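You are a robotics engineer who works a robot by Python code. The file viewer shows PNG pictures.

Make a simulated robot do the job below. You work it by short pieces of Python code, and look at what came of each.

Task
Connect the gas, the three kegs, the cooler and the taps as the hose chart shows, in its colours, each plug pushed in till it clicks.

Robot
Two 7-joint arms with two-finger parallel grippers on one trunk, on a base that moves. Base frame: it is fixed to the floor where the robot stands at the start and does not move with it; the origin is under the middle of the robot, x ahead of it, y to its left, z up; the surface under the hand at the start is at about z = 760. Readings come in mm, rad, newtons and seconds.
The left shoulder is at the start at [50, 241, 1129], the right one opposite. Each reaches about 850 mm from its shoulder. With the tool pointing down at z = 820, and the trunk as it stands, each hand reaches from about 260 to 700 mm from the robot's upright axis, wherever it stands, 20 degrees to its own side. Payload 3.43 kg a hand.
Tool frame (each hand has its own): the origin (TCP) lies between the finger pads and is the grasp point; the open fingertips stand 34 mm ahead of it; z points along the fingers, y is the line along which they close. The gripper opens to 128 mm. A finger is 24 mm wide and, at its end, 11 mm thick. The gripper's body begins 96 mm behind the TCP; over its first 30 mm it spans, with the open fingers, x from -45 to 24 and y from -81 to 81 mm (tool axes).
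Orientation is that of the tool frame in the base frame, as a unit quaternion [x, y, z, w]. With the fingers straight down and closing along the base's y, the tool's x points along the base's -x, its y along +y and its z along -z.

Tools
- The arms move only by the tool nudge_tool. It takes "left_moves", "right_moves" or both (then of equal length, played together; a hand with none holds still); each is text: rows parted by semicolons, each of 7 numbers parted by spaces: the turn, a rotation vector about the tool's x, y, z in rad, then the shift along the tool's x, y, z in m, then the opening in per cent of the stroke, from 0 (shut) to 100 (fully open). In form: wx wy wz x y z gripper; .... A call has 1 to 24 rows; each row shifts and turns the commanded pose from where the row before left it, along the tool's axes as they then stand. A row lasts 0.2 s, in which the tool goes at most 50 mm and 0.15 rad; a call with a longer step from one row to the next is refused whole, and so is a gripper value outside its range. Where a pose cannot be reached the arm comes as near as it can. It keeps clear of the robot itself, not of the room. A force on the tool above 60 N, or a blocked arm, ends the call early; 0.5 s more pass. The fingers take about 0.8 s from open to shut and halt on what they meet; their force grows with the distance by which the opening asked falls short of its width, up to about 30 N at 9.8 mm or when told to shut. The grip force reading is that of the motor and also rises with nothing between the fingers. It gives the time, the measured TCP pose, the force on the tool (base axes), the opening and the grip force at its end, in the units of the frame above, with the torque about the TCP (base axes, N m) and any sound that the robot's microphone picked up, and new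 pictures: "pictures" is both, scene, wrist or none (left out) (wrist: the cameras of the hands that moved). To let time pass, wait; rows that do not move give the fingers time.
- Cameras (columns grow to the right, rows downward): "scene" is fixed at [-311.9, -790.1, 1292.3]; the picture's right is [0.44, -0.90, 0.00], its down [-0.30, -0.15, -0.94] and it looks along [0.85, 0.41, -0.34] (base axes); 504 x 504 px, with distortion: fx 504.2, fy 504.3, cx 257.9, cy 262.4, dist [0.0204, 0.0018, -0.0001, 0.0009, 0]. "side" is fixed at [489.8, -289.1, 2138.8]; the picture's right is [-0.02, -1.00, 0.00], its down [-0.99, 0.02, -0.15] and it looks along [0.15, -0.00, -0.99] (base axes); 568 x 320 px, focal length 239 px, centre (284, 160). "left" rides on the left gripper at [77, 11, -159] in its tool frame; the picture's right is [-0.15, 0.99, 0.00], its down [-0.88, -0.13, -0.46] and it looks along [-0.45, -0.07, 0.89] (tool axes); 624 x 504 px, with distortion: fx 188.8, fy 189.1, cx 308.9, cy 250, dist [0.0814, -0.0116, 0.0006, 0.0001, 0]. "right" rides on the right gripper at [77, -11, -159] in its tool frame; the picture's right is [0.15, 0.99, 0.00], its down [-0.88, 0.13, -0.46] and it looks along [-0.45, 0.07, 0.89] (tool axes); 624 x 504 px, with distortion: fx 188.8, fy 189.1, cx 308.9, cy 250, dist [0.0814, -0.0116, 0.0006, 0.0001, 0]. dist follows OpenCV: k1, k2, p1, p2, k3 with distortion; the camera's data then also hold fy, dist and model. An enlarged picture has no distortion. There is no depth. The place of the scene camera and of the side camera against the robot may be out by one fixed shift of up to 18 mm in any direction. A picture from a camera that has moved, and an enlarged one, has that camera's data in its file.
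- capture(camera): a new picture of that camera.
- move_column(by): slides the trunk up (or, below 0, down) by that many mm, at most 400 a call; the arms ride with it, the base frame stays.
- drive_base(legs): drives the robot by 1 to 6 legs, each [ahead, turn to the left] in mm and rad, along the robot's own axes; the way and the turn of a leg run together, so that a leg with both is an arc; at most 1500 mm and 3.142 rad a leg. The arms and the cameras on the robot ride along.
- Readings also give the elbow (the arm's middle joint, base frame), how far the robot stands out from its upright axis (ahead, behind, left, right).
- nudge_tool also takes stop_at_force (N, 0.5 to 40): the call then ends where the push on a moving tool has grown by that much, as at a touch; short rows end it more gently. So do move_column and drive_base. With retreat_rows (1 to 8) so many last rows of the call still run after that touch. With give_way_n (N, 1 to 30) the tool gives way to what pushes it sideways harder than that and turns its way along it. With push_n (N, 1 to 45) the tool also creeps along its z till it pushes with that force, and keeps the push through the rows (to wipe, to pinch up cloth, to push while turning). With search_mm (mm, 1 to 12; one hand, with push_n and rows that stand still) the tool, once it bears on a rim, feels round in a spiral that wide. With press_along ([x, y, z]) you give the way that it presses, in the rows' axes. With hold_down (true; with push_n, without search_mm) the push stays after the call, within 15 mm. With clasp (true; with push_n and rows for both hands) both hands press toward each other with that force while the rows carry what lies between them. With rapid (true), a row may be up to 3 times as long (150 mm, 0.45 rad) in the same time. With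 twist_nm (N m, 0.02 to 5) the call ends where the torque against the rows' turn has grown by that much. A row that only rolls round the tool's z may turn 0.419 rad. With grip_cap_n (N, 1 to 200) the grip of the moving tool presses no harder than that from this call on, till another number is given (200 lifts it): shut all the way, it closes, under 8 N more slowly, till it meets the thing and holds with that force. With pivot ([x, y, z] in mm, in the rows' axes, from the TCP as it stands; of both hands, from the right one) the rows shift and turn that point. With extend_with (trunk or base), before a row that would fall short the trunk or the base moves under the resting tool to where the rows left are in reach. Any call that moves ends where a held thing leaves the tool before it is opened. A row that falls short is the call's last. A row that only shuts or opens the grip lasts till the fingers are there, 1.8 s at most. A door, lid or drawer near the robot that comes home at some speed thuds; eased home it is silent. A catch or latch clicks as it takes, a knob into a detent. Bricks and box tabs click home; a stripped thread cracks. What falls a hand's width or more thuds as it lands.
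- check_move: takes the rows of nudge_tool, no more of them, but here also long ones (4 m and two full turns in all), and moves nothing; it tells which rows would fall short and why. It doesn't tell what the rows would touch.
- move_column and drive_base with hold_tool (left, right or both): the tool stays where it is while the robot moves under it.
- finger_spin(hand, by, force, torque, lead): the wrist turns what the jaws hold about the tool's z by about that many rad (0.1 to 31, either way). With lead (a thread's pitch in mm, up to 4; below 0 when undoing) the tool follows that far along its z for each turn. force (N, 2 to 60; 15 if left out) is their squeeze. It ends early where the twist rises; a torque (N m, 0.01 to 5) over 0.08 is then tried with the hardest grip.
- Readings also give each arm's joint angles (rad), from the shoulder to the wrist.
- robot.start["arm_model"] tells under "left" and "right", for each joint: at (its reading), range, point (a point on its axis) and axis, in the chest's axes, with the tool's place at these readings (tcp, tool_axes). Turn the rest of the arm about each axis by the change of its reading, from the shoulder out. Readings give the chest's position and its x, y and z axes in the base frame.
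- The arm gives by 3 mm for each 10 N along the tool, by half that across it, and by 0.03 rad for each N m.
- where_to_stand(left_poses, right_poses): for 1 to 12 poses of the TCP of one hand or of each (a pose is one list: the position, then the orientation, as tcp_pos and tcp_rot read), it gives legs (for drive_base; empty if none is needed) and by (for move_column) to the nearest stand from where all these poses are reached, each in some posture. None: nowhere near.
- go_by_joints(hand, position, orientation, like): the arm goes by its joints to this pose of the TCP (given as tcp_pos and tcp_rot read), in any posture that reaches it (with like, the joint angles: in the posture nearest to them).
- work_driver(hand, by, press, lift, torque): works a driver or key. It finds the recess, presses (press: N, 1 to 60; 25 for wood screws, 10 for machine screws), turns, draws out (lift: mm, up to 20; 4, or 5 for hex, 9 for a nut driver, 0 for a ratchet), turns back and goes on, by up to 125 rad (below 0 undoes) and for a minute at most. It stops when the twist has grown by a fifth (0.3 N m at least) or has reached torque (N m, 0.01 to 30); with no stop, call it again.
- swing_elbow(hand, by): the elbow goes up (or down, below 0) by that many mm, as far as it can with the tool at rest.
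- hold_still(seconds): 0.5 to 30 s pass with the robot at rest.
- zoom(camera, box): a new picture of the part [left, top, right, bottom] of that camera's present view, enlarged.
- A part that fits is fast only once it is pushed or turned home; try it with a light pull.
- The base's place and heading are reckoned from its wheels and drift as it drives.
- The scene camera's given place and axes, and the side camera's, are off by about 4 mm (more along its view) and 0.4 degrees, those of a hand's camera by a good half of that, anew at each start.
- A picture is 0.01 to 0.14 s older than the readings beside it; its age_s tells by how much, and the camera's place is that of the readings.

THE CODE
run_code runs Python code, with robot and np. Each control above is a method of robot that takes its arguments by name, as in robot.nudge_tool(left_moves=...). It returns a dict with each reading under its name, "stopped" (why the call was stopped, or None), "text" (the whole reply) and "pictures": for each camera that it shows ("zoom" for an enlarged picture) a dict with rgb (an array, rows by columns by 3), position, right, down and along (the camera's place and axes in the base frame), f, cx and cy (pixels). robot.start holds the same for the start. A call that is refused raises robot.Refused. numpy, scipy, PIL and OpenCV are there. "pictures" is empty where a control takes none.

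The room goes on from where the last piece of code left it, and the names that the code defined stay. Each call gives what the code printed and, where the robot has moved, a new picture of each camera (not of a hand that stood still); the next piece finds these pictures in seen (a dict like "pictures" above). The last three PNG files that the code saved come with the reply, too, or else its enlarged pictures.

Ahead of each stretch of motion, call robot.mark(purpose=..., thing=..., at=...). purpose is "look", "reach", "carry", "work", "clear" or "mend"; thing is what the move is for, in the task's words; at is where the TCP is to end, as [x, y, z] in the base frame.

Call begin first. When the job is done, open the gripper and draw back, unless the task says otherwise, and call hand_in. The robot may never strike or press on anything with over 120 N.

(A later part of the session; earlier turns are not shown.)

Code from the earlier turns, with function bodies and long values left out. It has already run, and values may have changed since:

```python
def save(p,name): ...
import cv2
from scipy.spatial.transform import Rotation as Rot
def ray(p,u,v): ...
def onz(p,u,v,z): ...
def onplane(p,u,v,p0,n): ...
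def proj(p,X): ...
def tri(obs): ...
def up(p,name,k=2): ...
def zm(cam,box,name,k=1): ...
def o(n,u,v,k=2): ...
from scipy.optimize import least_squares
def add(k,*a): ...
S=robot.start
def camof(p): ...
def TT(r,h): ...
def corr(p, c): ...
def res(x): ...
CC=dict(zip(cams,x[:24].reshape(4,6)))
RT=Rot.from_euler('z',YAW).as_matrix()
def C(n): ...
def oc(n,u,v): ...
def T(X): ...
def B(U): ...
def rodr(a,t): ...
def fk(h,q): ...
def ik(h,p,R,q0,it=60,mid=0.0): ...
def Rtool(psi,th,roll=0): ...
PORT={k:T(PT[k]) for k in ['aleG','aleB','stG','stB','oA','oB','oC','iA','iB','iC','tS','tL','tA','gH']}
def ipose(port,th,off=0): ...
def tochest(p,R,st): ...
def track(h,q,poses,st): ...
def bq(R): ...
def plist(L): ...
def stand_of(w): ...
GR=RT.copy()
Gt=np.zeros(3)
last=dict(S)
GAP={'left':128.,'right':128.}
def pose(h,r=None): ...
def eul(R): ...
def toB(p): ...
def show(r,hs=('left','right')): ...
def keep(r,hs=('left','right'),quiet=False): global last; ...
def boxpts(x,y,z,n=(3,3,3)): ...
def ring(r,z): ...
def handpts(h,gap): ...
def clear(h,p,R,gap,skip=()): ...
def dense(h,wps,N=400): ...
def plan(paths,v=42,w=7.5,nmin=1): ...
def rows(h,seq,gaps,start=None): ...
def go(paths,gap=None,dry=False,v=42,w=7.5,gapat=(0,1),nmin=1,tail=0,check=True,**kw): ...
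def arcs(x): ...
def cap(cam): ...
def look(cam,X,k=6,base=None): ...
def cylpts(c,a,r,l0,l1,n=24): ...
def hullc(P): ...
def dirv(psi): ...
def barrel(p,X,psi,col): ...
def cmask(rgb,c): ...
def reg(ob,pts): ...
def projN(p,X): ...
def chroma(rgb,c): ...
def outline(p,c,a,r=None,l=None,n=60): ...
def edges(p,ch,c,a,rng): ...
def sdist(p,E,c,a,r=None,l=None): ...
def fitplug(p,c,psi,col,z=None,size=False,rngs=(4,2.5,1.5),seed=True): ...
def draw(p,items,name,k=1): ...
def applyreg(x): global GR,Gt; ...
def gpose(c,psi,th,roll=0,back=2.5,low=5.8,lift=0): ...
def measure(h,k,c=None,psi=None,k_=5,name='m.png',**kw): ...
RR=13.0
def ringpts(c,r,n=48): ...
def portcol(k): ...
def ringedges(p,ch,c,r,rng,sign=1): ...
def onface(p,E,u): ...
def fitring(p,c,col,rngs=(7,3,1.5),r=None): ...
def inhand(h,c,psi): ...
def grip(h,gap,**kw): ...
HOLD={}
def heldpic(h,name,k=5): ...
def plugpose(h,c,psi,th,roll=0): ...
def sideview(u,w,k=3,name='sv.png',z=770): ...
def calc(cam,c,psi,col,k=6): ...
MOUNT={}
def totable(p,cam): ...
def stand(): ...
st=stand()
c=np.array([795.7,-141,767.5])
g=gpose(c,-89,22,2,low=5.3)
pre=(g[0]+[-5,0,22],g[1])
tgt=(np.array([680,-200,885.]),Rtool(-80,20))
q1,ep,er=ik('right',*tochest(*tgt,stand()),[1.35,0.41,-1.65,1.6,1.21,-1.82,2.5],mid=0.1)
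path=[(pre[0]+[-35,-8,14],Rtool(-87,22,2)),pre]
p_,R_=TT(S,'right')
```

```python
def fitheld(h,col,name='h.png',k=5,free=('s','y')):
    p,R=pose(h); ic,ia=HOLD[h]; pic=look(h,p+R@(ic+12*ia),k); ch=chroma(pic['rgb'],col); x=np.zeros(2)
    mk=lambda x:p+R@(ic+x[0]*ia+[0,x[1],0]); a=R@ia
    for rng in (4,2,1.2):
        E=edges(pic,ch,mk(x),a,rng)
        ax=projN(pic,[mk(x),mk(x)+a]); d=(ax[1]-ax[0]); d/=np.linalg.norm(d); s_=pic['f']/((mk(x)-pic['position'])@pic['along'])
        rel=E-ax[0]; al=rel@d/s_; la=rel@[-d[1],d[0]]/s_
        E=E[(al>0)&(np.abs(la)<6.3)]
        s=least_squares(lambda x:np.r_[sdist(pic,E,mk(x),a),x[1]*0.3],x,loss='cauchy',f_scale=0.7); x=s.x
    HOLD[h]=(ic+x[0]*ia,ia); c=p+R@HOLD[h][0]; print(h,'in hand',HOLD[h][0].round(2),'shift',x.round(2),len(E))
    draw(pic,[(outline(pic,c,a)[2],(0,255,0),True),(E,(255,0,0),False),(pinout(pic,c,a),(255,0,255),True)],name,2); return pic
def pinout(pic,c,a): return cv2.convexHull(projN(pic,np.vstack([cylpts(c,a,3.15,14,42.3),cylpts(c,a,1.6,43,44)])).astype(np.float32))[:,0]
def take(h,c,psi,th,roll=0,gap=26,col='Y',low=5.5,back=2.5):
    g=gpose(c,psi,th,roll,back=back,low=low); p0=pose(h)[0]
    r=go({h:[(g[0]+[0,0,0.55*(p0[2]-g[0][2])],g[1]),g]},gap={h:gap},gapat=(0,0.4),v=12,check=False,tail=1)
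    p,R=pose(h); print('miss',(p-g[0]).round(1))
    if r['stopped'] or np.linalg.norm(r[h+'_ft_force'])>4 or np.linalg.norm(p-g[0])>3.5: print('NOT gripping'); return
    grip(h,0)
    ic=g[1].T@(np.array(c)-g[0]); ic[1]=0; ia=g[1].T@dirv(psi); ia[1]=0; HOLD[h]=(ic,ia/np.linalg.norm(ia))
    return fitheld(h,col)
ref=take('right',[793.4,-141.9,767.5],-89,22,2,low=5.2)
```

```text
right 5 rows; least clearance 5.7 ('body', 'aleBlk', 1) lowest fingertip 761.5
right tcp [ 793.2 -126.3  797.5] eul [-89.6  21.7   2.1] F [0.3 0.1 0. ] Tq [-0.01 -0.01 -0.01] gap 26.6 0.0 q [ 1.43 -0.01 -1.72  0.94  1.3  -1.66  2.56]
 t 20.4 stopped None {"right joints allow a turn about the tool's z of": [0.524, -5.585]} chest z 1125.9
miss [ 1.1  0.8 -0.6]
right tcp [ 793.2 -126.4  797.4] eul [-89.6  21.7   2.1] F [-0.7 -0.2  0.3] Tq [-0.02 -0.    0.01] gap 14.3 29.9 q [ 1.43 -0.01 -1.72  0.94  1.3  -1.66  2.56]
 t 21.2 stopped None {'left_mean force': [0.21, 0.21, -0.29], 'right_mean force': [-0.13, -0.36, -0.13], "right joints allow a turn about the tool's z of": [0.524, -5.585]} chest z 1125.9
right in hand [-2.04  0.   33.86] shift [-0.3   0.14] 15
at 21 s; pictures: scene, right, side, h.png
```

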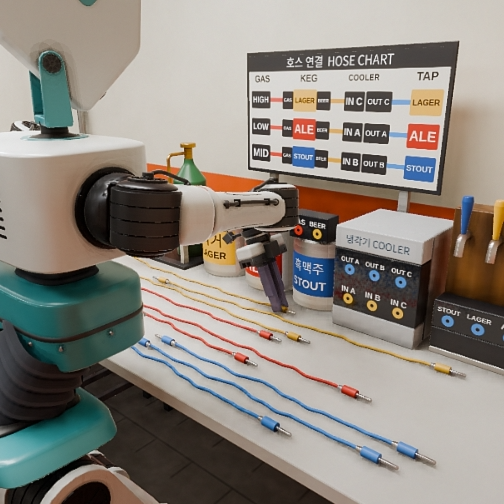

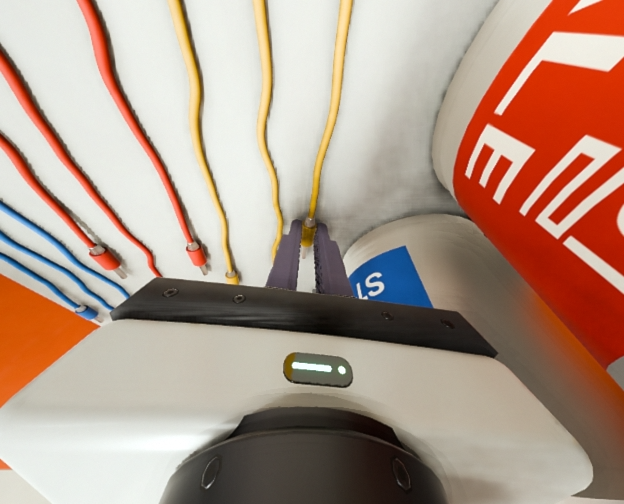

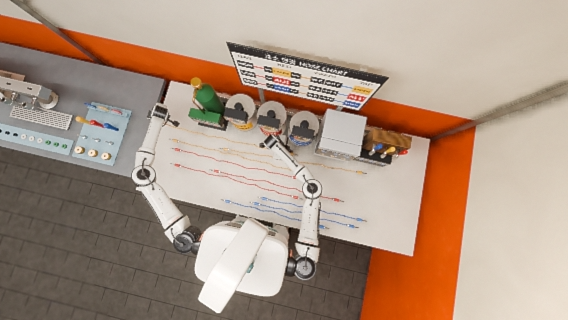

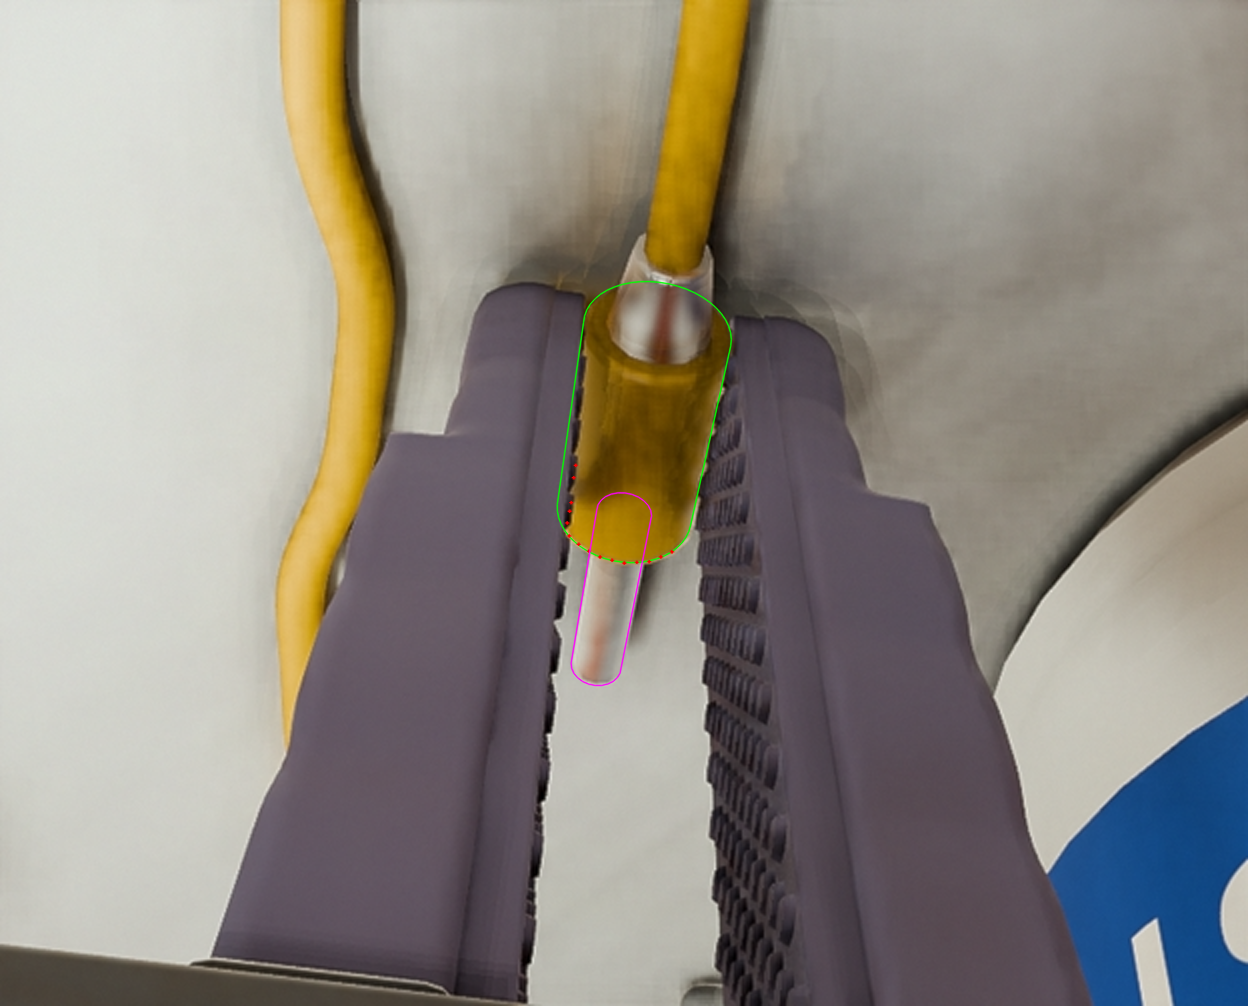

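```python
def tilt(h): ia=HOLD[h][1]; return float(np.degrees(np.arctan2(ia[2],-ia[0])))
def front(h,port,d=8,dw=0,dz=0,psi=0,P=None): return plugpose(h,(PORT[port] if P is None else P)+[-44-d,dw,dz],psi,tilt(h))
print(tilt('left'),tilt('right'))
fitheld('left','Y','hl.png')
pr=[plugpose('right',[768,-155,795],-86,22,2),plugpose('right',[728,-300,862],-45,22),front('right','iC',28,4,5,-3),front('right','iC')]
pl=[plugpose('left',[772,500,915],74,22),plugpose('left',[765,270,962],24,5),front('left','laB',28,5,1,2),front('left','laB')]
def spans(paths,**kw):
    P=plan(paths,**kw); cs={h:np.array([p+R@HOLD[h][0] for p,R in P[h]]) for h in P}
    print('span',np.linalg.norm(cs['left']-cs['right'],axis=1).round())
spans({'left':pl,'right':pr},v=36)
r=go({'left':pl,'right':pr},v=36,dry=True)
```

```text
0.0 22.0
left in hand [ 0.44  0.   27.3 ] shift [-0.34 -1.17] 16
span [756. 736. 715. 701. 691. 685. 681. 675. 668. 660. 653. 646. 632. 614. 596. 586. 586.]
left 17 rows; least clearance 30.5 ('body', 'pipe', 6) lowest fingertip 866.4
right 17 rows; least clearance 13.6 ('body', 'aleBlk', 0) lowest fingertip 768.9
check: every row is in reach
at 21 s; pictures: scene, side, hl.png
```

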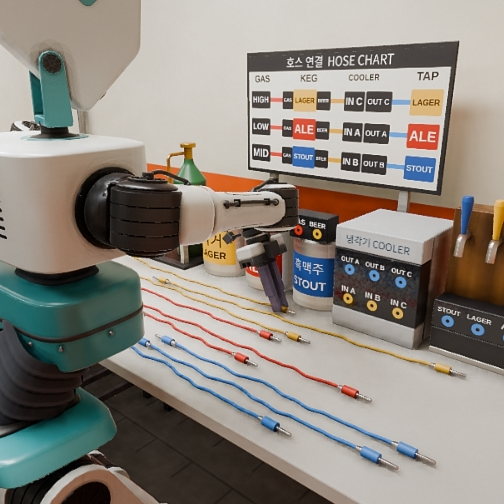

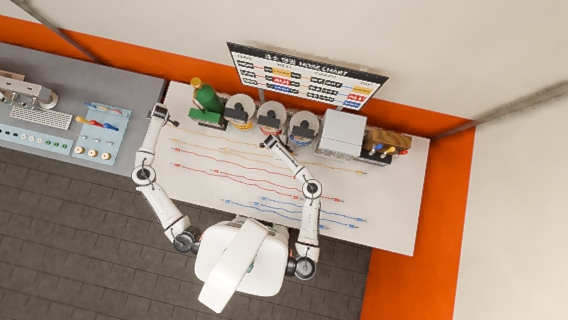

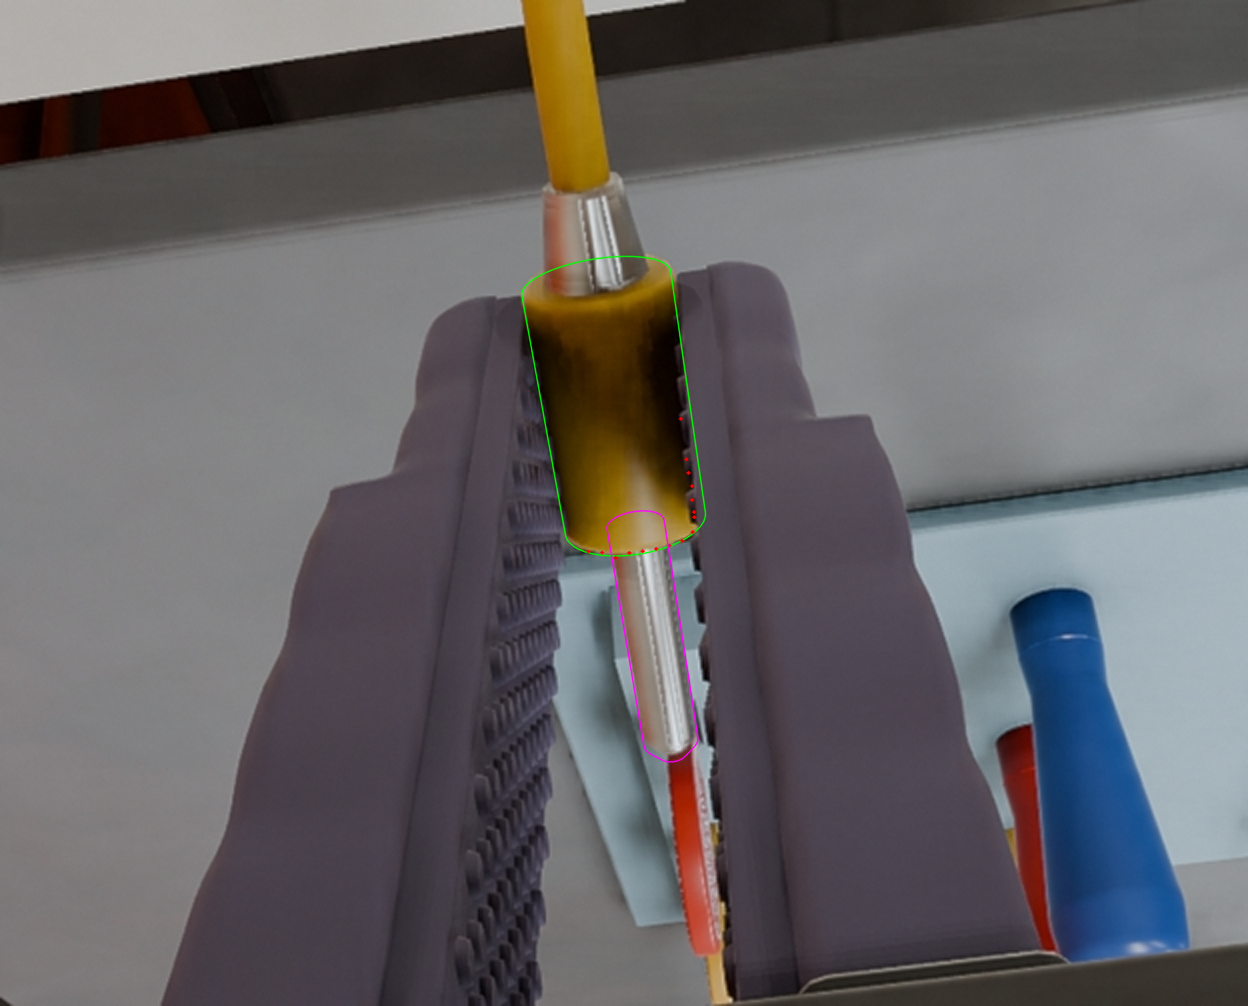

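```python
robot.mark(purpose='carry',thing='yellow hose, to Lager BEER and cooler IN C',at=toB(pl[-1][0]))
r=go({'left':pl,'right':pr},v=36,check=False)
def rchroma(rgb,c):
    a=np.asarray(rgb).astype(np.float32); R_,G_,B_=a[...,0],a[...,1],a[...,2]
    return cv2.GaussianBlur({'R':(R_-G_),'Y':(R_-B_),'B':(B_-R_)}[c]/200,(0,0),0.7)
def fitring(p,c,col,rngs=(5,2.5,1.2),occl=None):
    ch=rchroma(p['rgb'],col); x=np.array([c[1],c[2],12.2])
    for rng in rngs:
        E=ringedges(p,ch,[c[0],x[0],x[1]],x[2],rng)
        if occl is not None: E=E[occl(E)]
        W=onface(p,E,c[0]); s=least_squares(lambda x:np.hypot(W[:,1]-x[0],W[:,2]-x[1])-x[2],x,loss='cauchy',f_scale=0.1); x=s.x
    return np.array([c[0],x[0],x[1]]),x[2],E,np.median(np.abs(s.fun))
def aim(h,port,name='aim.png',k=5,P=None):
    p,R=pose(h); ic,ia=HOLD[h]; c=p+R@ic; a=R@ia; tip=c+44*a; P=PORT[port] if P is None else P
    pic=look(h,0.5*(c+P)+[6,0,0],k); cc,rr,E,e=fitring(pic,P,portcol(port))
    c2=pic['position']+(cc-pic['position'])*RR/rr
    print(h,port,'ring on map face',(cc-P).round(2),'r',round(rr,2),len(E),round(e,3),'by size',(c2-P).round(2),'| tip-port',(tip-P).round(2),'axis',a.round(3))
    draw(pic,[(outline(pic,c,a)[2],(0,255,0),True),(E,(255,0,0),False),(pinout(pic,c,a),(255,0,255),True),(projN(pic,ringpts(cc,4)),(0,255,255),True)],name,2)
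    return cc,c2,tip,pic
RR=12.0
b=cap('scene')
for k in ['aleG','aleB','stG','stB','tS','tL','iA','oA']:
    try:
        p=look('scene',PORT[k],6,b); cc,rr,E,e=fitring(p,PORT[k],portcol(k)); print(k,cc-PORT[k],round(rr,2),len(E),round(e,3))
    except Exception as ex: print(k,'hidden')
al=aim('left','laB','al.png'); ar=aim('right','iC','ar.png')
```

```text
left 17 rows; least clearance 30.5 ('body', 'pipe', 6) lowest fingertip 866.4
right 17 rows; least clearance 13.6 ('body', 'aleBlk', 0) lowest fingertip 768.9
left tcp [811.  141.7 983.6] eul [ 0.1 -0.1  0.2] F [-0.1  0.9 -0.1] Tq [ 0.03 -0.07  0.05] gap 14.4 30.1 q [ 1.9   0.46 -1.85  1.17 -1.25  1.58 -2.48]
right tcp [ 755.4 -428.2  866.5] eul [ 0.2 22.4 -0.5] F [ 0.5  0.3 -0.4] Tq [-0.   -0.04 -0.05] gap 14.3 30.4 q [ 1.64  1.25 -1.78  1.87  1.29 -1.12  0.69]
 t 25.1 stopped None {"left joints allow a turn about the tool's z of": [0.524, -5.585], "right joints allow a turn about the tool's z of": [2.269, -3.665]} chest z 1126.3
aleG hidden
aleB hidden
stG hidden
stB hidden
tS [ 0.    -0.308  0.15 ] 12.09 72 0.072
tL [ 0.    -0.197  0.127] 12.04 72 0.038
iA [ 0.    -0.527 -0.054] 12.17 72 0.03
oA hidden
left laB ring on map face [ 0.   -1.07 -4.68] r 12.3 39 0.04 by size [-3.13 -0.81 -0.07] | tip-port [-8.07 -1.24 -2.51] axis [ 1.     0.002 -0.002]
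right iC ring on map face [ 0.   -0.63 -0.85] r 12.11 46 0.019 by size [-1.76 -0.71  0.5 ] | tip-port [-7.2   0.21  2.24] axis [1.    0.004 0.006]
at 27 s; pictures: scene, right, left, side, al.png, ar.png
```

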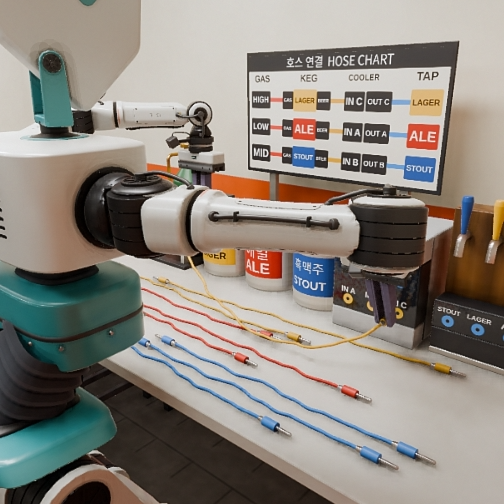

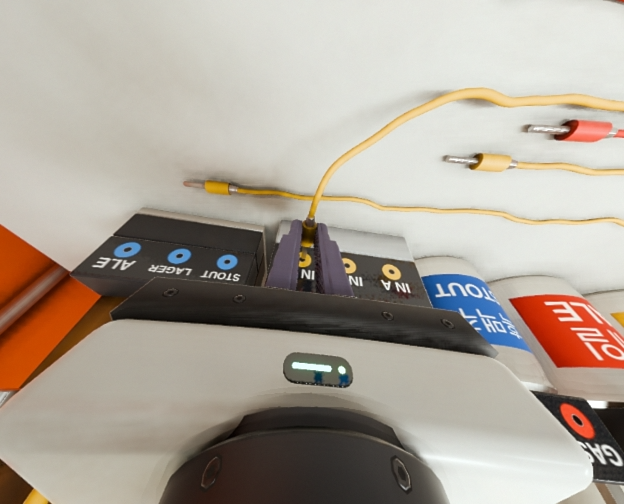

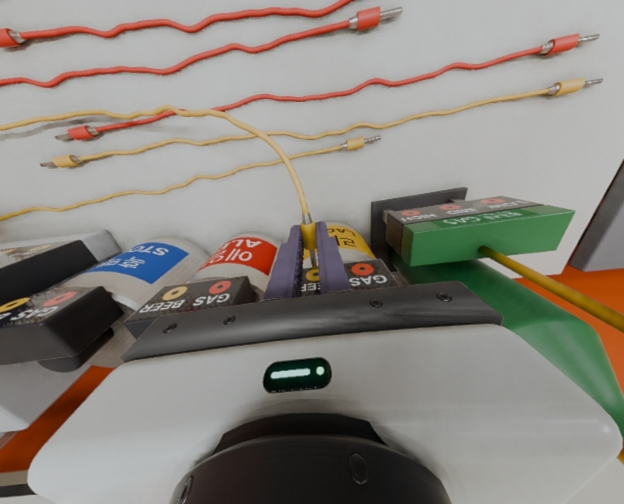

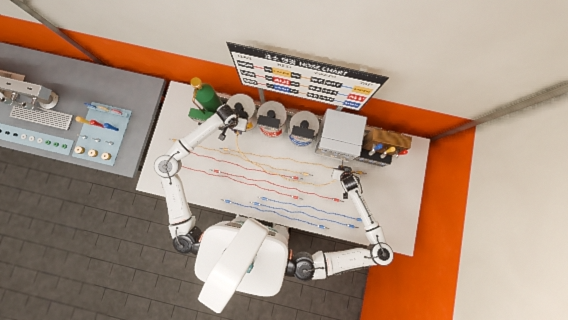

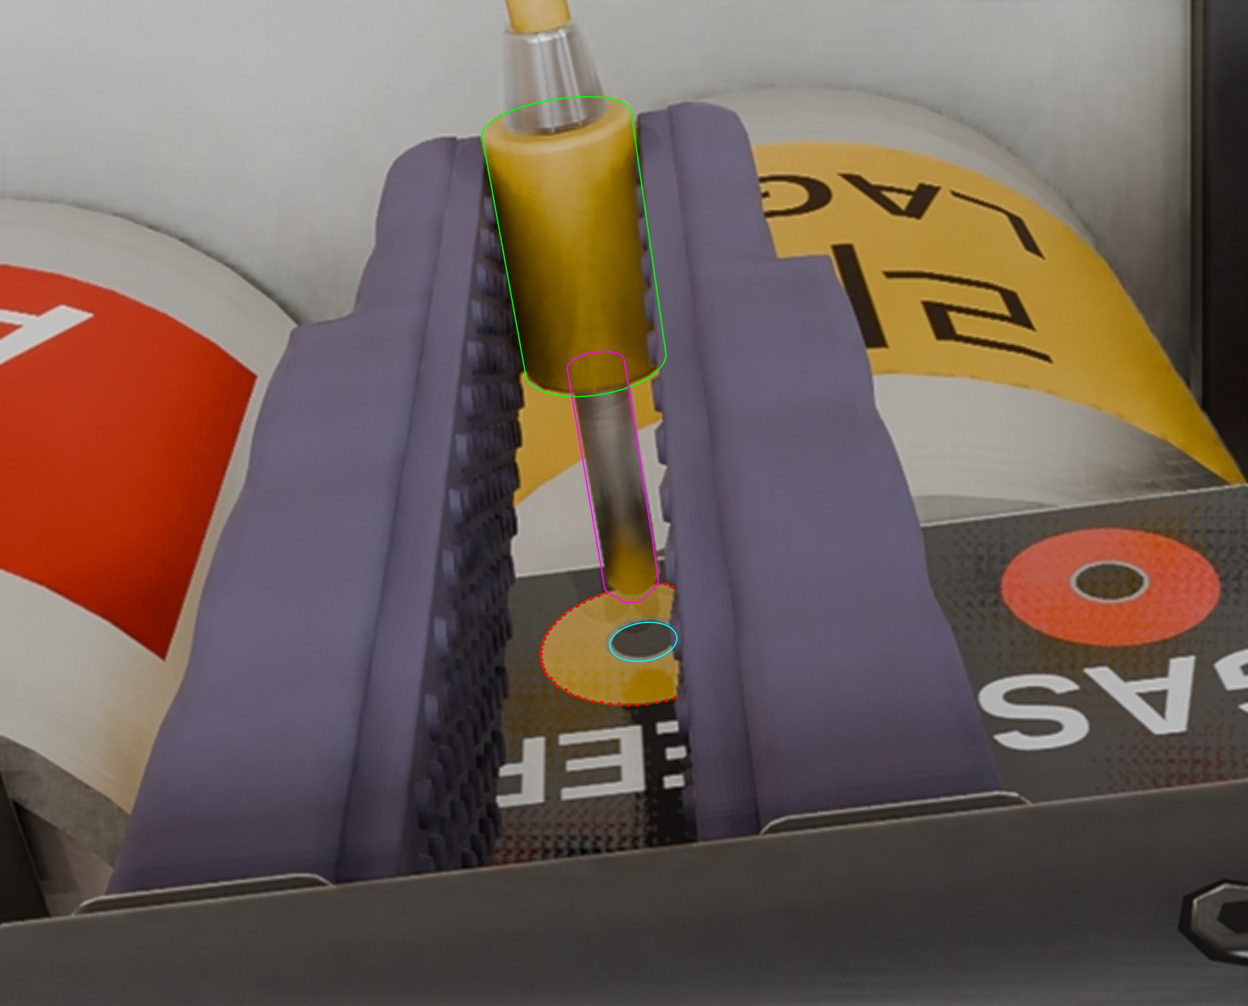

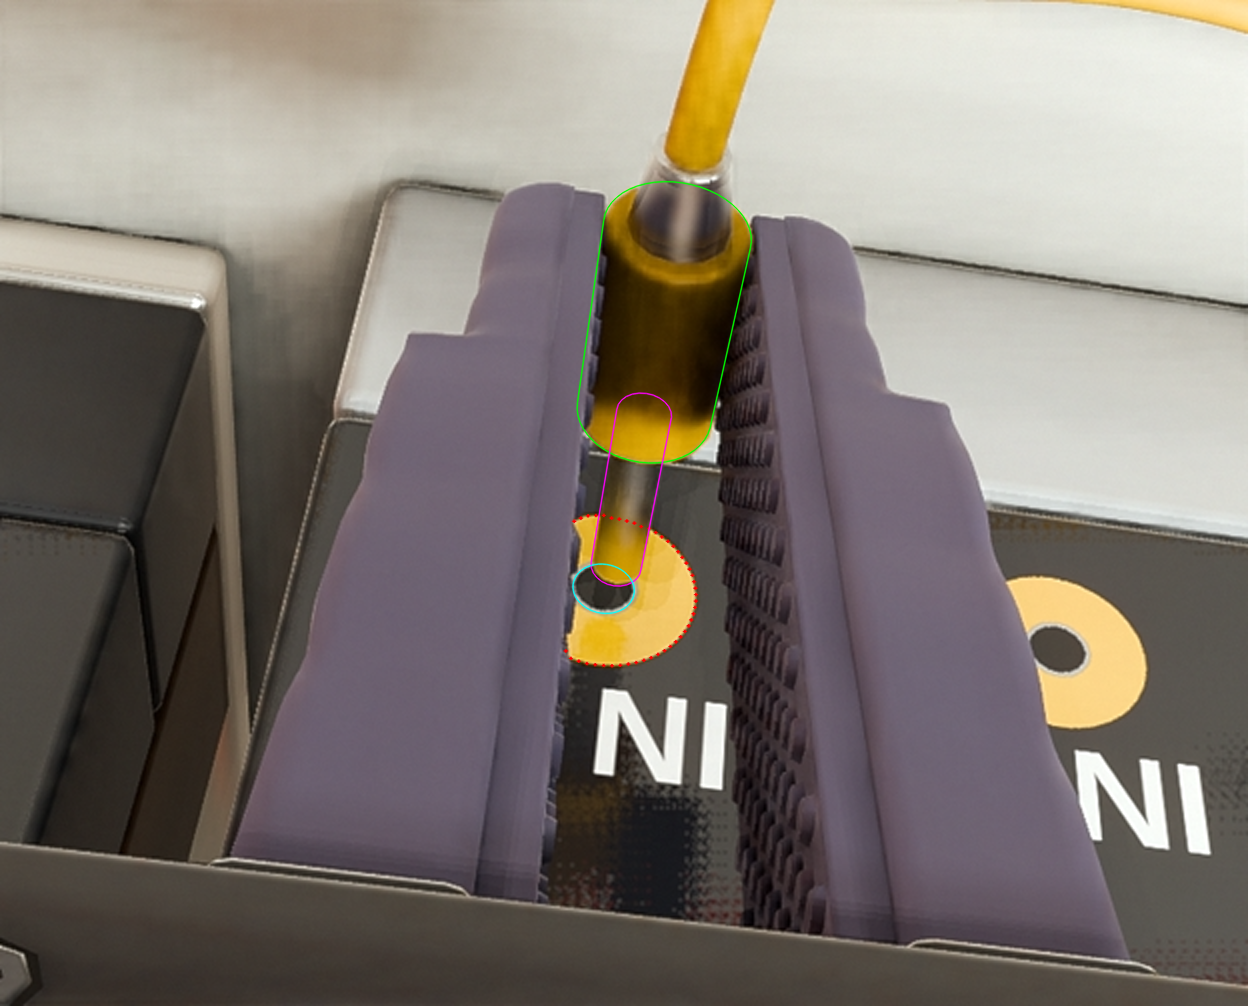

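```python
RR=12.05
for ks,u,w,sp,z in [(['laG','laB'],862.6,170.1,54,958.8),(['aleG','aleB'],862.0,0.5,54,958.8),(['stG','stB'],847.7,-176.6,54,958.8),(['gL','gM','gH'],840.8,349.2,54,858.6),(['iA','iB','iC'],821.5,-368.9,60,833.9),(['oA','oB','oC'],821.5,-368.9,60,903.9),(['tS','tL','tA'],841.0,-583.3,58,838.9)]:
    for i,k in enumerate(ks): PORT[k]=np.array([u,w+sp*((len(ks)-1)/2-i),z])
def aim(h,port,nb=(),name='aim.png',k=5,d0=(-2,-0.7,0)):
    p,R=pose(h); ic,ia=HOLD[h]; c=p+R@ic; a=R@ia; tip=c+44*a; b=cap(h); D=[]
    for q in [port]+list(nb):
        P=PORT[q]+d0; pic=look(h,0.5*(c+P)+[6,0,0],k,b) if q==port else look(h,P,6,b)
        try: cc,rr,E,e=fitring(pic,P,portcol(q))
        except Exception: print(q,'not seen'); continue
        W=onface(pic,E,cc[0]); ok=np.abs(np.hypot(W[:,1]-cc[1],W[:,2]-cc[2])-rr)<0.2
        c2=pic['position']+(cc-pic['position'])*RR/rr; print(' ',q,'by size',(c2-PORT[q]).round(2),ok.sum(),round(e,3))
        if ok.sum()>=25 and np.linalg.norm(c2-PORT[q])<9: D.append((q,pic,E[ok],cc,rr))
    def f(x):
        r=[]
        for q,pic,E,_,_ in D:
            P=PORT[q]+x[:3]; P=P+[-x[5]*(P[1]-PORT[port][1]),0,x[4]*(P[1]-PORT[port][1])]; W=onface(pic,E,P[0]); r+=list((np.hypot(W[:,1]-P[1],W[:,2]-P[2])-RR-x[3])/0.1)
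        return np.r_[r,x[3]/0.008,x[4]/0.001,x[5]/0.001]
    s=least_squares(f,np.r_[d0,0,0,0],x_scale=[1,1,1,.1,.003,.003]); P=PORT[port]+s.x[:3]
    print(h,port,'offset',s.x[:3].round(2),s.x[3:].round(4),'| tip-port',(tip-P).round(2),'axis',a.round(3))
    if D and D[0][0]==port:
        pic,E=D[0][1:3]; draw(pic,[(outline(pic,c,a)[2],(0,255,0),True),(E,(255,0,0),False),(pinout(pic,c,a),(255,0,255),True),(projN(pic,ringpts(P,4)),(0,255,255),True)],name,1)
    return P
PLa=aim('left','laB',['laG'],'al.png'); PRa=aim('right','iC',['iB','iA','tS'],'ar.png')
```

```text
laB by size [-2.68 -0.8  -0.8 ] 38 0.038
  laG by size [-2.33 -1.1  -1.06] 72 0.026
left laB offset [-1.99 -0.94 -1.8 ] [ 0.013  0.001 -0.002] | tip-port [-6.08 -0.3  -0.81] axis [ 1.     0.002 -0.002]
  iC by size [-1.05 -0.16 -0.05] 42 0.031
  iB by size [-2.3  -0.65  0.84] 45 0.006
  iA by size [-3.38 -1.79  1.64] 72 0.02
  tS by size [-1.83 -0.15  0.98] 72 0.078
right iC offset [-1.35 -0.28  0.32] [ 0.041 -0.004 -0.002] | tip-port [-5.98  1.    2.02] axis [1.    0.004 0.006]
at 30 s; pictures: al.png, ar.png
```

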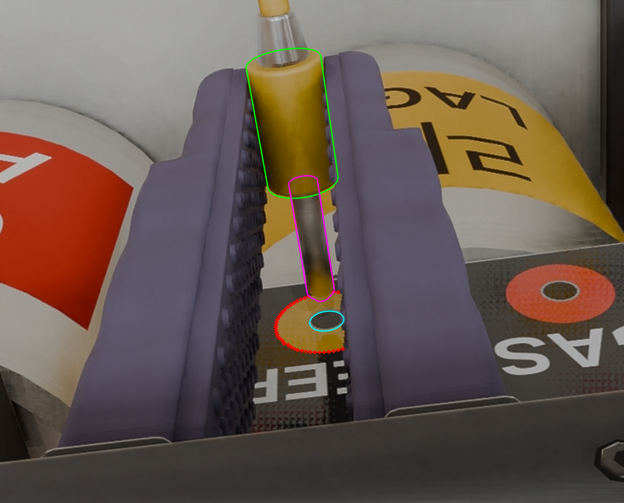

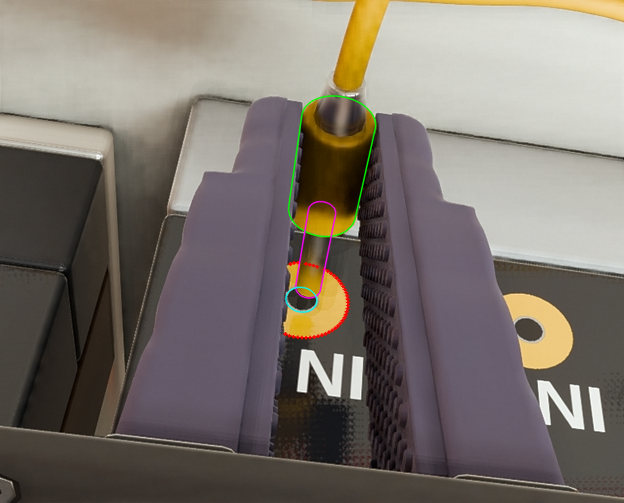

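```python
def shifts(h,steps,gaps=None,**kw):
    p,R=pose(h); gaps=gaps or [GAP[h]]*len(steps)
    txt='; '.join('0 0 0 %.5f %.5f %.5f %.2f'%(*(R.T@np.array(s,float)/1000),g/1.28) for s,g in zip(steps,gaps))
    r=keep(robot.nudge_tool(**{h+'_moves':txt},**kw),[h]); GAP[h]=gaps[-1]; return r
def tipof(h): p,R=pose(h); return p+R@(HOLD[h][0]+44*HOLD[h][1])
def depth(h,P): d=tipof(h)-P; print('   tip - port',d.round(1)); return d
robot.mark(purpose='work',thing='yellow plug into Lager keg BEER',at=toB(pose('left')[0]+[36,0,1]))
r=shifts('left',[[1.5,0.3,1.2],[2,0,0]]+[[3,0,0]]*11,stop_at_force=8); depth('left',PLa); print(r['text'][:300])
def portpic(h,P,name='pp.png',k=5): up(look(h,P-[15,0,0],k),name,1)
portpic('left',PLa)
```

```text
left tcp [836.8 143.3 986. ] eul [ 0.2 -0.3  0.4] F [-1.3  1.4  2.6] Tq [ 0.03 -0.09  0.04] gap 14.4 30.0 q [ 1.87  0.38 -1.84  0.98 -1.26  1.6  -2.57]
 t 32.9 stopped stopped in row 11 (left hand): the force on the tool changed by as much as was asked; the commanded pose now lies on the row's line, as far along as the tool got {"left joints allow a turn about the tool's z of": [0.349, -5.76], 'stopped in row 11 (left hand)': "the force on the tool changed by as much as was asked; the commanded pose now lies on the row's line, as far along as the tool got"} chest z 1126.3
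   tip - port [19.6  1.5  1.5]
time_s: 32.9
left_tcp_pos: [847.6, -58.8, 985.6]
left_tcp_rot: [0.117, 0.993, 0.004, -0.002]
left_ft_force: [-0.9, 1.7, 2.6]
left_ft_torque: [0.01, -0.09, 0.04]
left_finger_gap: 14.4
left_grasp_force: 30.0
left_joint angles: [1.869, 0.377, -1.841, 0.983, -1.257, 1.604, -2.574]
left_elbow: [623.8, 14
at 33 s; pictures: scene, left, side, pp.png
```

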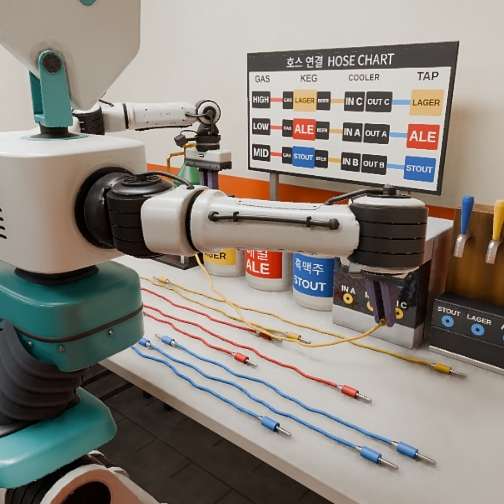

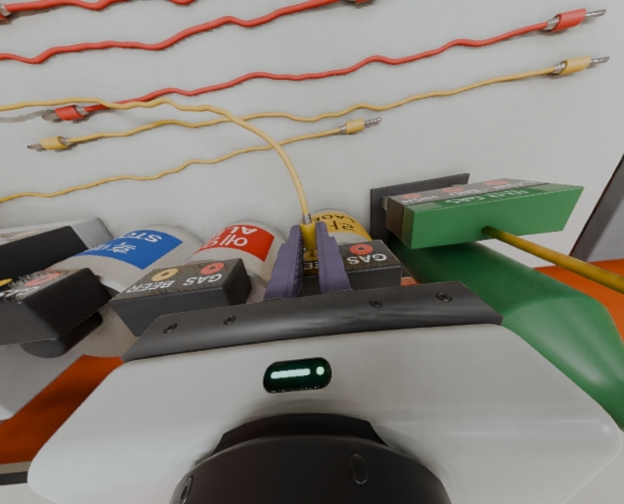

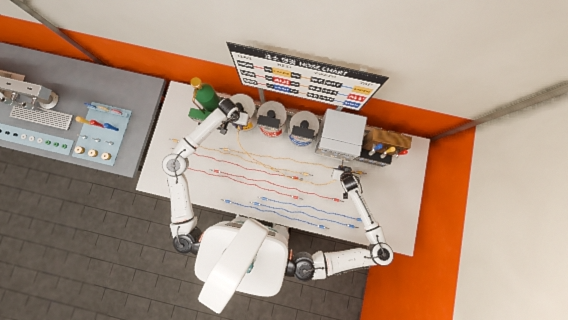

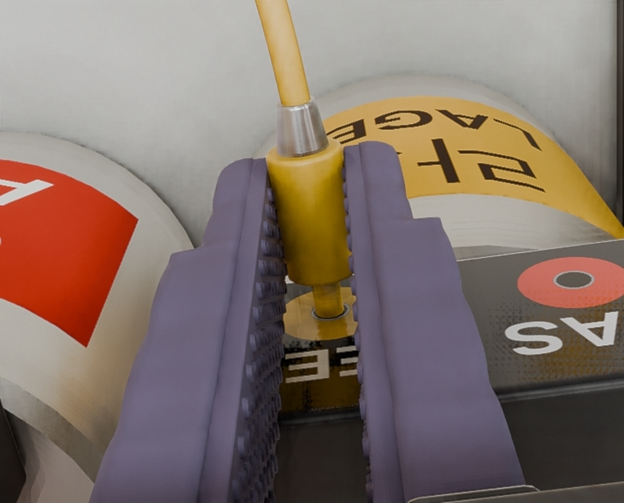

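```python
r=shifts('left',[[1.5,0.05,0.1]]*10,stop_at_force=25); depth('left',PLa); print(r['text'][-500:])
portpic('left',PLa)
```

```text
left tcp [846.5 142.7 986.4] eul [ 0.1 -0.5  0.3] F [-10.3   1.2   1.2] Tq [0.05 0.07 0.18] gap 14.4 30.4 q [ 1.85  0.32 -1.84  0.87 -1.26  1.62 -2.63]
 t 38.2 stopped None {"left joints allow a turn about the tool's z of": [0.349, -5.76], 'heard': 'snap'} chest z 1125.5
   tip - port [29.2  0.7  1.7]
.0, -0.04]
right_finger_gap: 14.3
right_grasp_force: 30.2
right_joint angles: [1.637, 1.255, -1.782, 1.868, 1.292, -1.119, 0.695]
right_elbow: [266.4, -664.7, 1129.8]
left joints allow a turn about the tool's z of: [0.349, -5.76]
trunk travel left (down, up): [-297.0, 104.0]
robot x, y, heading: [224.1, -108.7, -0.232]
stands out: [655.0, 280.0, 391.0, 594.0]
chest position: [223.1, -111.5, 1125.5]
chest axes: [[0.9739, -0.2268, 0.0014], [0.2268, 0.9739, 0.0], [-0.0013, 0.0003, 1.0]]
heard: snap
at 38 s; pictures: scene, left, side, pp.png
```

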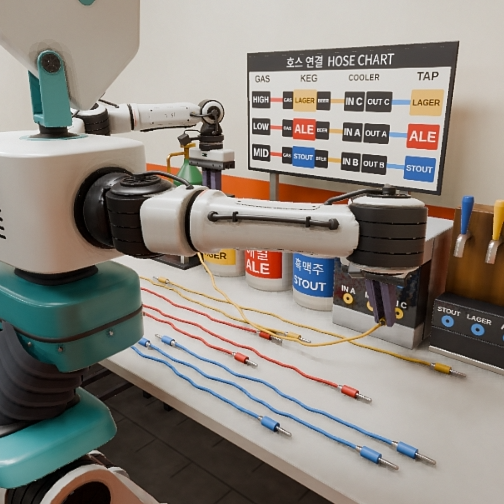

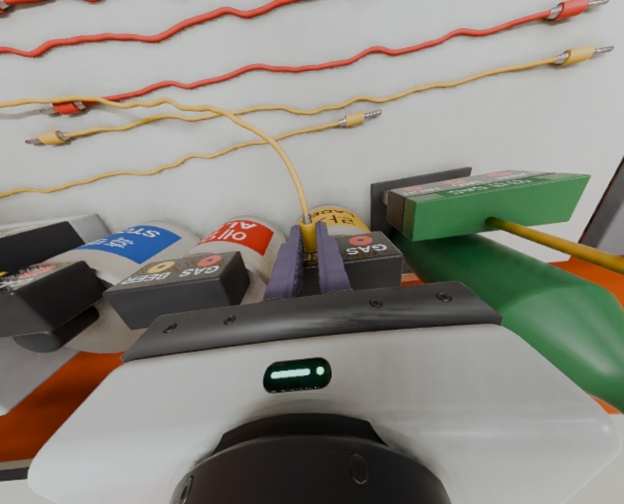

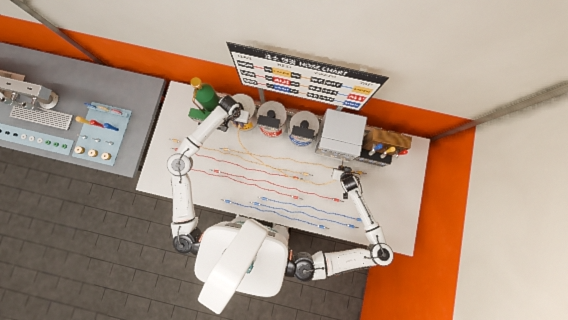

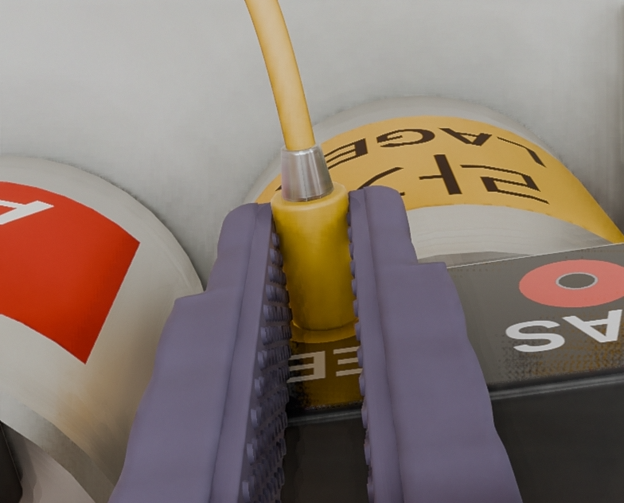

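```python
robot.mark(purpose='work',thing='yellow plug in Lager keg BEER, light pull',at=toB(pose('left')[0]))
r=shifts('left',[[-3,0,0],[-2.5,0,0],[-1.6,0,0],[0,0,0],[0,0,0]]); depth('left',PLa)
portpic('left',PLa)
```

```text
left tcp [846.1 142.8 985.9] eul [0.1 0.3 0.2] F [ 4.1 -0.1 -1.2] Tq [-0.   -0.08  0.01] gap 14.4 29.9 q [ 1.86  0.35 -1.83  0.92 -1.26  1.6  -2.61]
 t 39.5 stopped None {'left_mean force': [4.26, -0.58, -0.57], 'right_mean force': [-0.02, 0.38, -0.57], "left joints allow a turn about the tool's z of": [0.349, -5.76]} chest z 1124.7
   tip - port [29.2  0.8  1.8]
at 40 s; pictures: scene, side, pp.png
```

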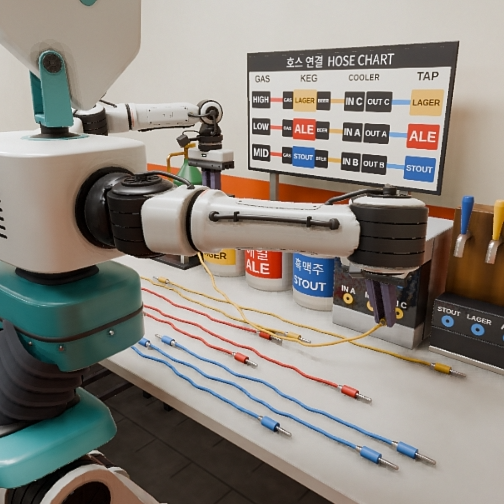

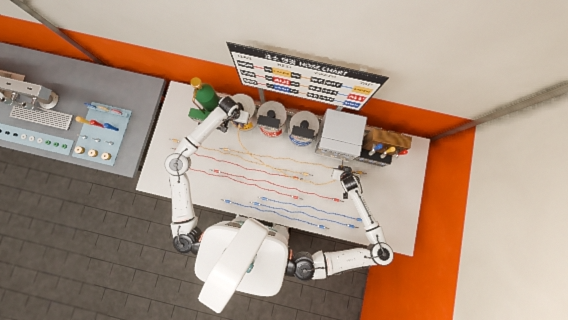

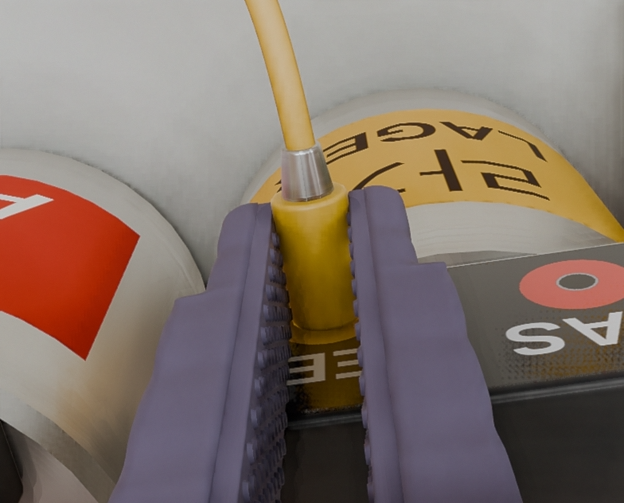

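```python
def letgo(h,what,back=1.8,gap=28):
    robot.mark(purpose='clear',thing=what,at=toB(pose(h)[0]))
    return shifts(h,[[back,0,0],[0,0,0]],[GAP[h],gap])
letgo('left','yellow plug in Lager keg BEER')
def pushin(h,P,what,bias=(0,0),over=5.5):
    d=tipof(h)-P; robot.mark(purpose='work',thing=what,at=toB(pose(h)[0]-d+[30,0,0]))
    first=max(-d[0]-3,0.5); rest=14-(d[0]+first)
    r=shifts(h,[[first,-d[1]+bias[0],-d[2]+bias[1]],[1.5,0,0],[2,0,0]]+[[(rest-3.5)/4,0,0]]*4,stop_at_force=7); depth(h,P)
    if r['stopped']: print('met something early'); return r
    F=GR.T@np.array(r[h+'_ft_force']); n=6; side=np.where(np.abs(F[1:])>1.5,np.clip(F[1:]*0.2,-1,1),0)
    r=shifts(h,[[4,*side]]+[[(16+over-4)/n,0,0]]*n,stop_at_force=28); depth(h,P); return r
PRa=aim('right','iC',['iB'],'ar.png')
r=pushin('right',PRa,'yellow plug into cooler IN C'); portpic('right',PRa)
```

```text
left tcp [845.7 140.5 986.8] eul [0.1 0.  0.6] F [-0.3 -0.3  0.1] Tq [0.01 0.04 0.02] gap 28.7 0.2 q [ 1.86  0.34 -1.84  0.91 -1.26  1.61 -2.61]
 t 40.6 stopped None {"left joints allow a turn about the tool's z of": [0.349, -5.76]} chest z 1126.0
  iC by size [-1.16 -0.67 -0.39] 42 0.019
  iB by size [-2.79 -1.39  0.78] 44 0.01
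right iC offset [-1.09 -0.69 -0.44] [ 0.01  -0.001  0.001] | tip-port [-6.32  0.89  2.38] axis [1.    0.002 0.005]
right tcp [ 773.4 -429.9  862.9] eul [ 0.2 22.  -0.5] F [-5.1 -0.2  0.5] Tq [ 0.01  0.03 -0.02] gap 14.3 29.6 q [ 1.62  1.2  -1.77  1.78  1.31 -1.11  0.66]
 t 42.8 stopped None {"right joints allow a turn about the tool's z of": [2.269, -3.665]} chest z 1126.0
   tip - port [11.6 -0.4 -1.2]
right tcp [ 791.7 -428.5  863.1] eul [-0.1 21.2 -0.7] F [-13.9  -0.3   3.9] Tq [-0.    0.38 -0.09] gap 14.3 30.1 q [ 1.61  1.14 -1.76  1.7   1.35 -1.12  0.63]
 t 44.5 stopped None {"right joints allow a turn about the tool's z of": [2.269, -3.665], 'heard': 'snap'} chest z 1125.8
   tip - port [29.4  0.6 -1.8]
at 45 s; pictures: scene, right, left, side, ar.png, pp.png
```

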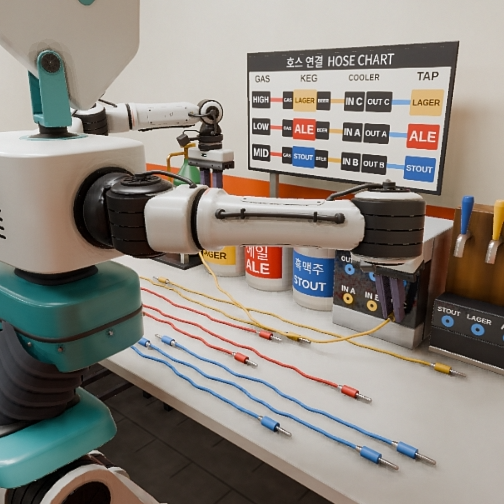

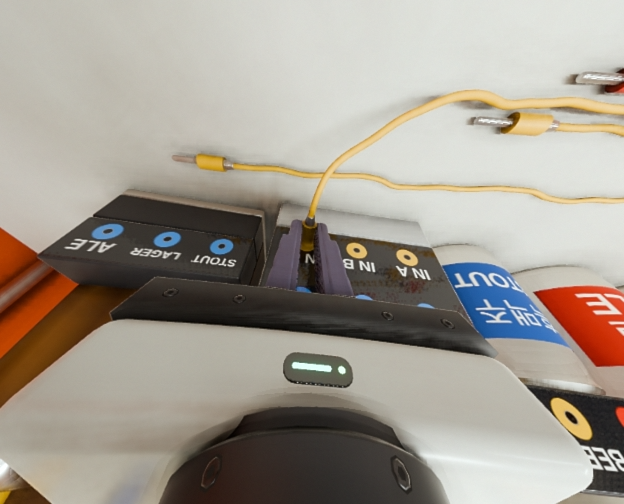

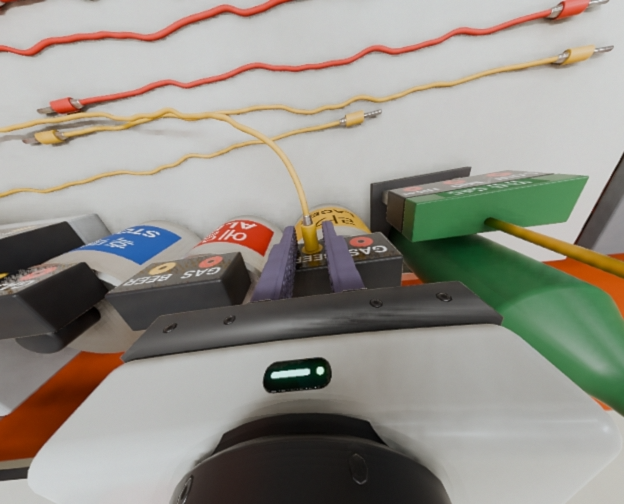

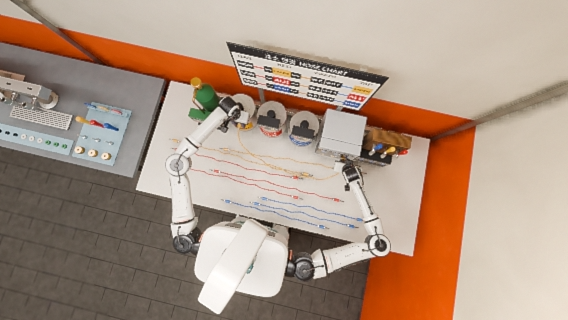

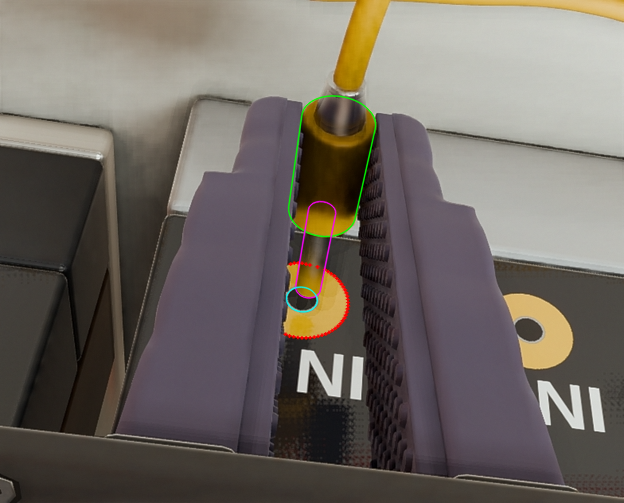

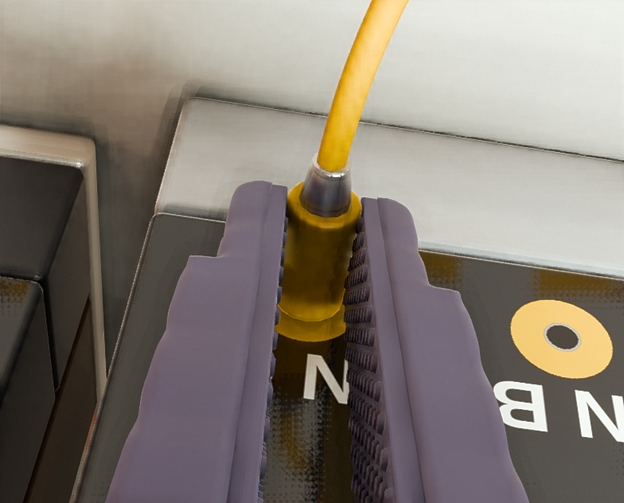

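```python
def pulltest(h,P,what):
    F=-(GR.T@np.array(last[h+'_ft_force']))[0]; d=0.44*(F+4.2)
    robot.mark(purpose='work',thing=what+', light pull',at=toB(pose(h)[0]))
    r=shifts(h,[[-d*0.55,0,0],[-d*0.45,0,0],[0,0,0],[0,0,0]]); dd=depth(h,P); Fm=(GR.T@np.array(r[h+'_mean force']))[0]
    ok=Fm>1.5 and dd[0]>27; print('pull',round(Fm,1),'holds' if ok else 'CHECK'); return ok,Fm
ok,Fm=pulltest('right',PRa,'yellow plug in cooler IN C')
if ok: letgo('right','yellow plug in cooler IN C',0.42*Fm)
sv=sideview(700,-150,2.6)
sc=look('scene',[690,-250,780],3.5); up(sc,'sc.png',2)
rw=look('right',[700,-260,768],2.5); up(rw,'rw.png',2)
```

```text
right tcp [ 791.3 -428.5  862.8] eul [-0.1 22.4 -0.8] F [ 0.7 -2.3  1.8] Tq [-0.08  0.02  0.01] gap 14.3 29.9 q [ 1.61  1.16 -1.76  1.72  1.32 -1.1   0.64]
 t 45.4 stopped None {'left_mean force': [0.25, -0.07, 0.17], 'right_mean force': [0.07, -1.49, 0.94], "right joints allow a turn about the tool's z of": [2.269, -3.665]} chest z 1125.8
   tip - port [29.7  0.6 -0.9]
pull 0.4 CHECK
at 45 s; pictures: scene, side, sv.png, sc.png, rw.png
```

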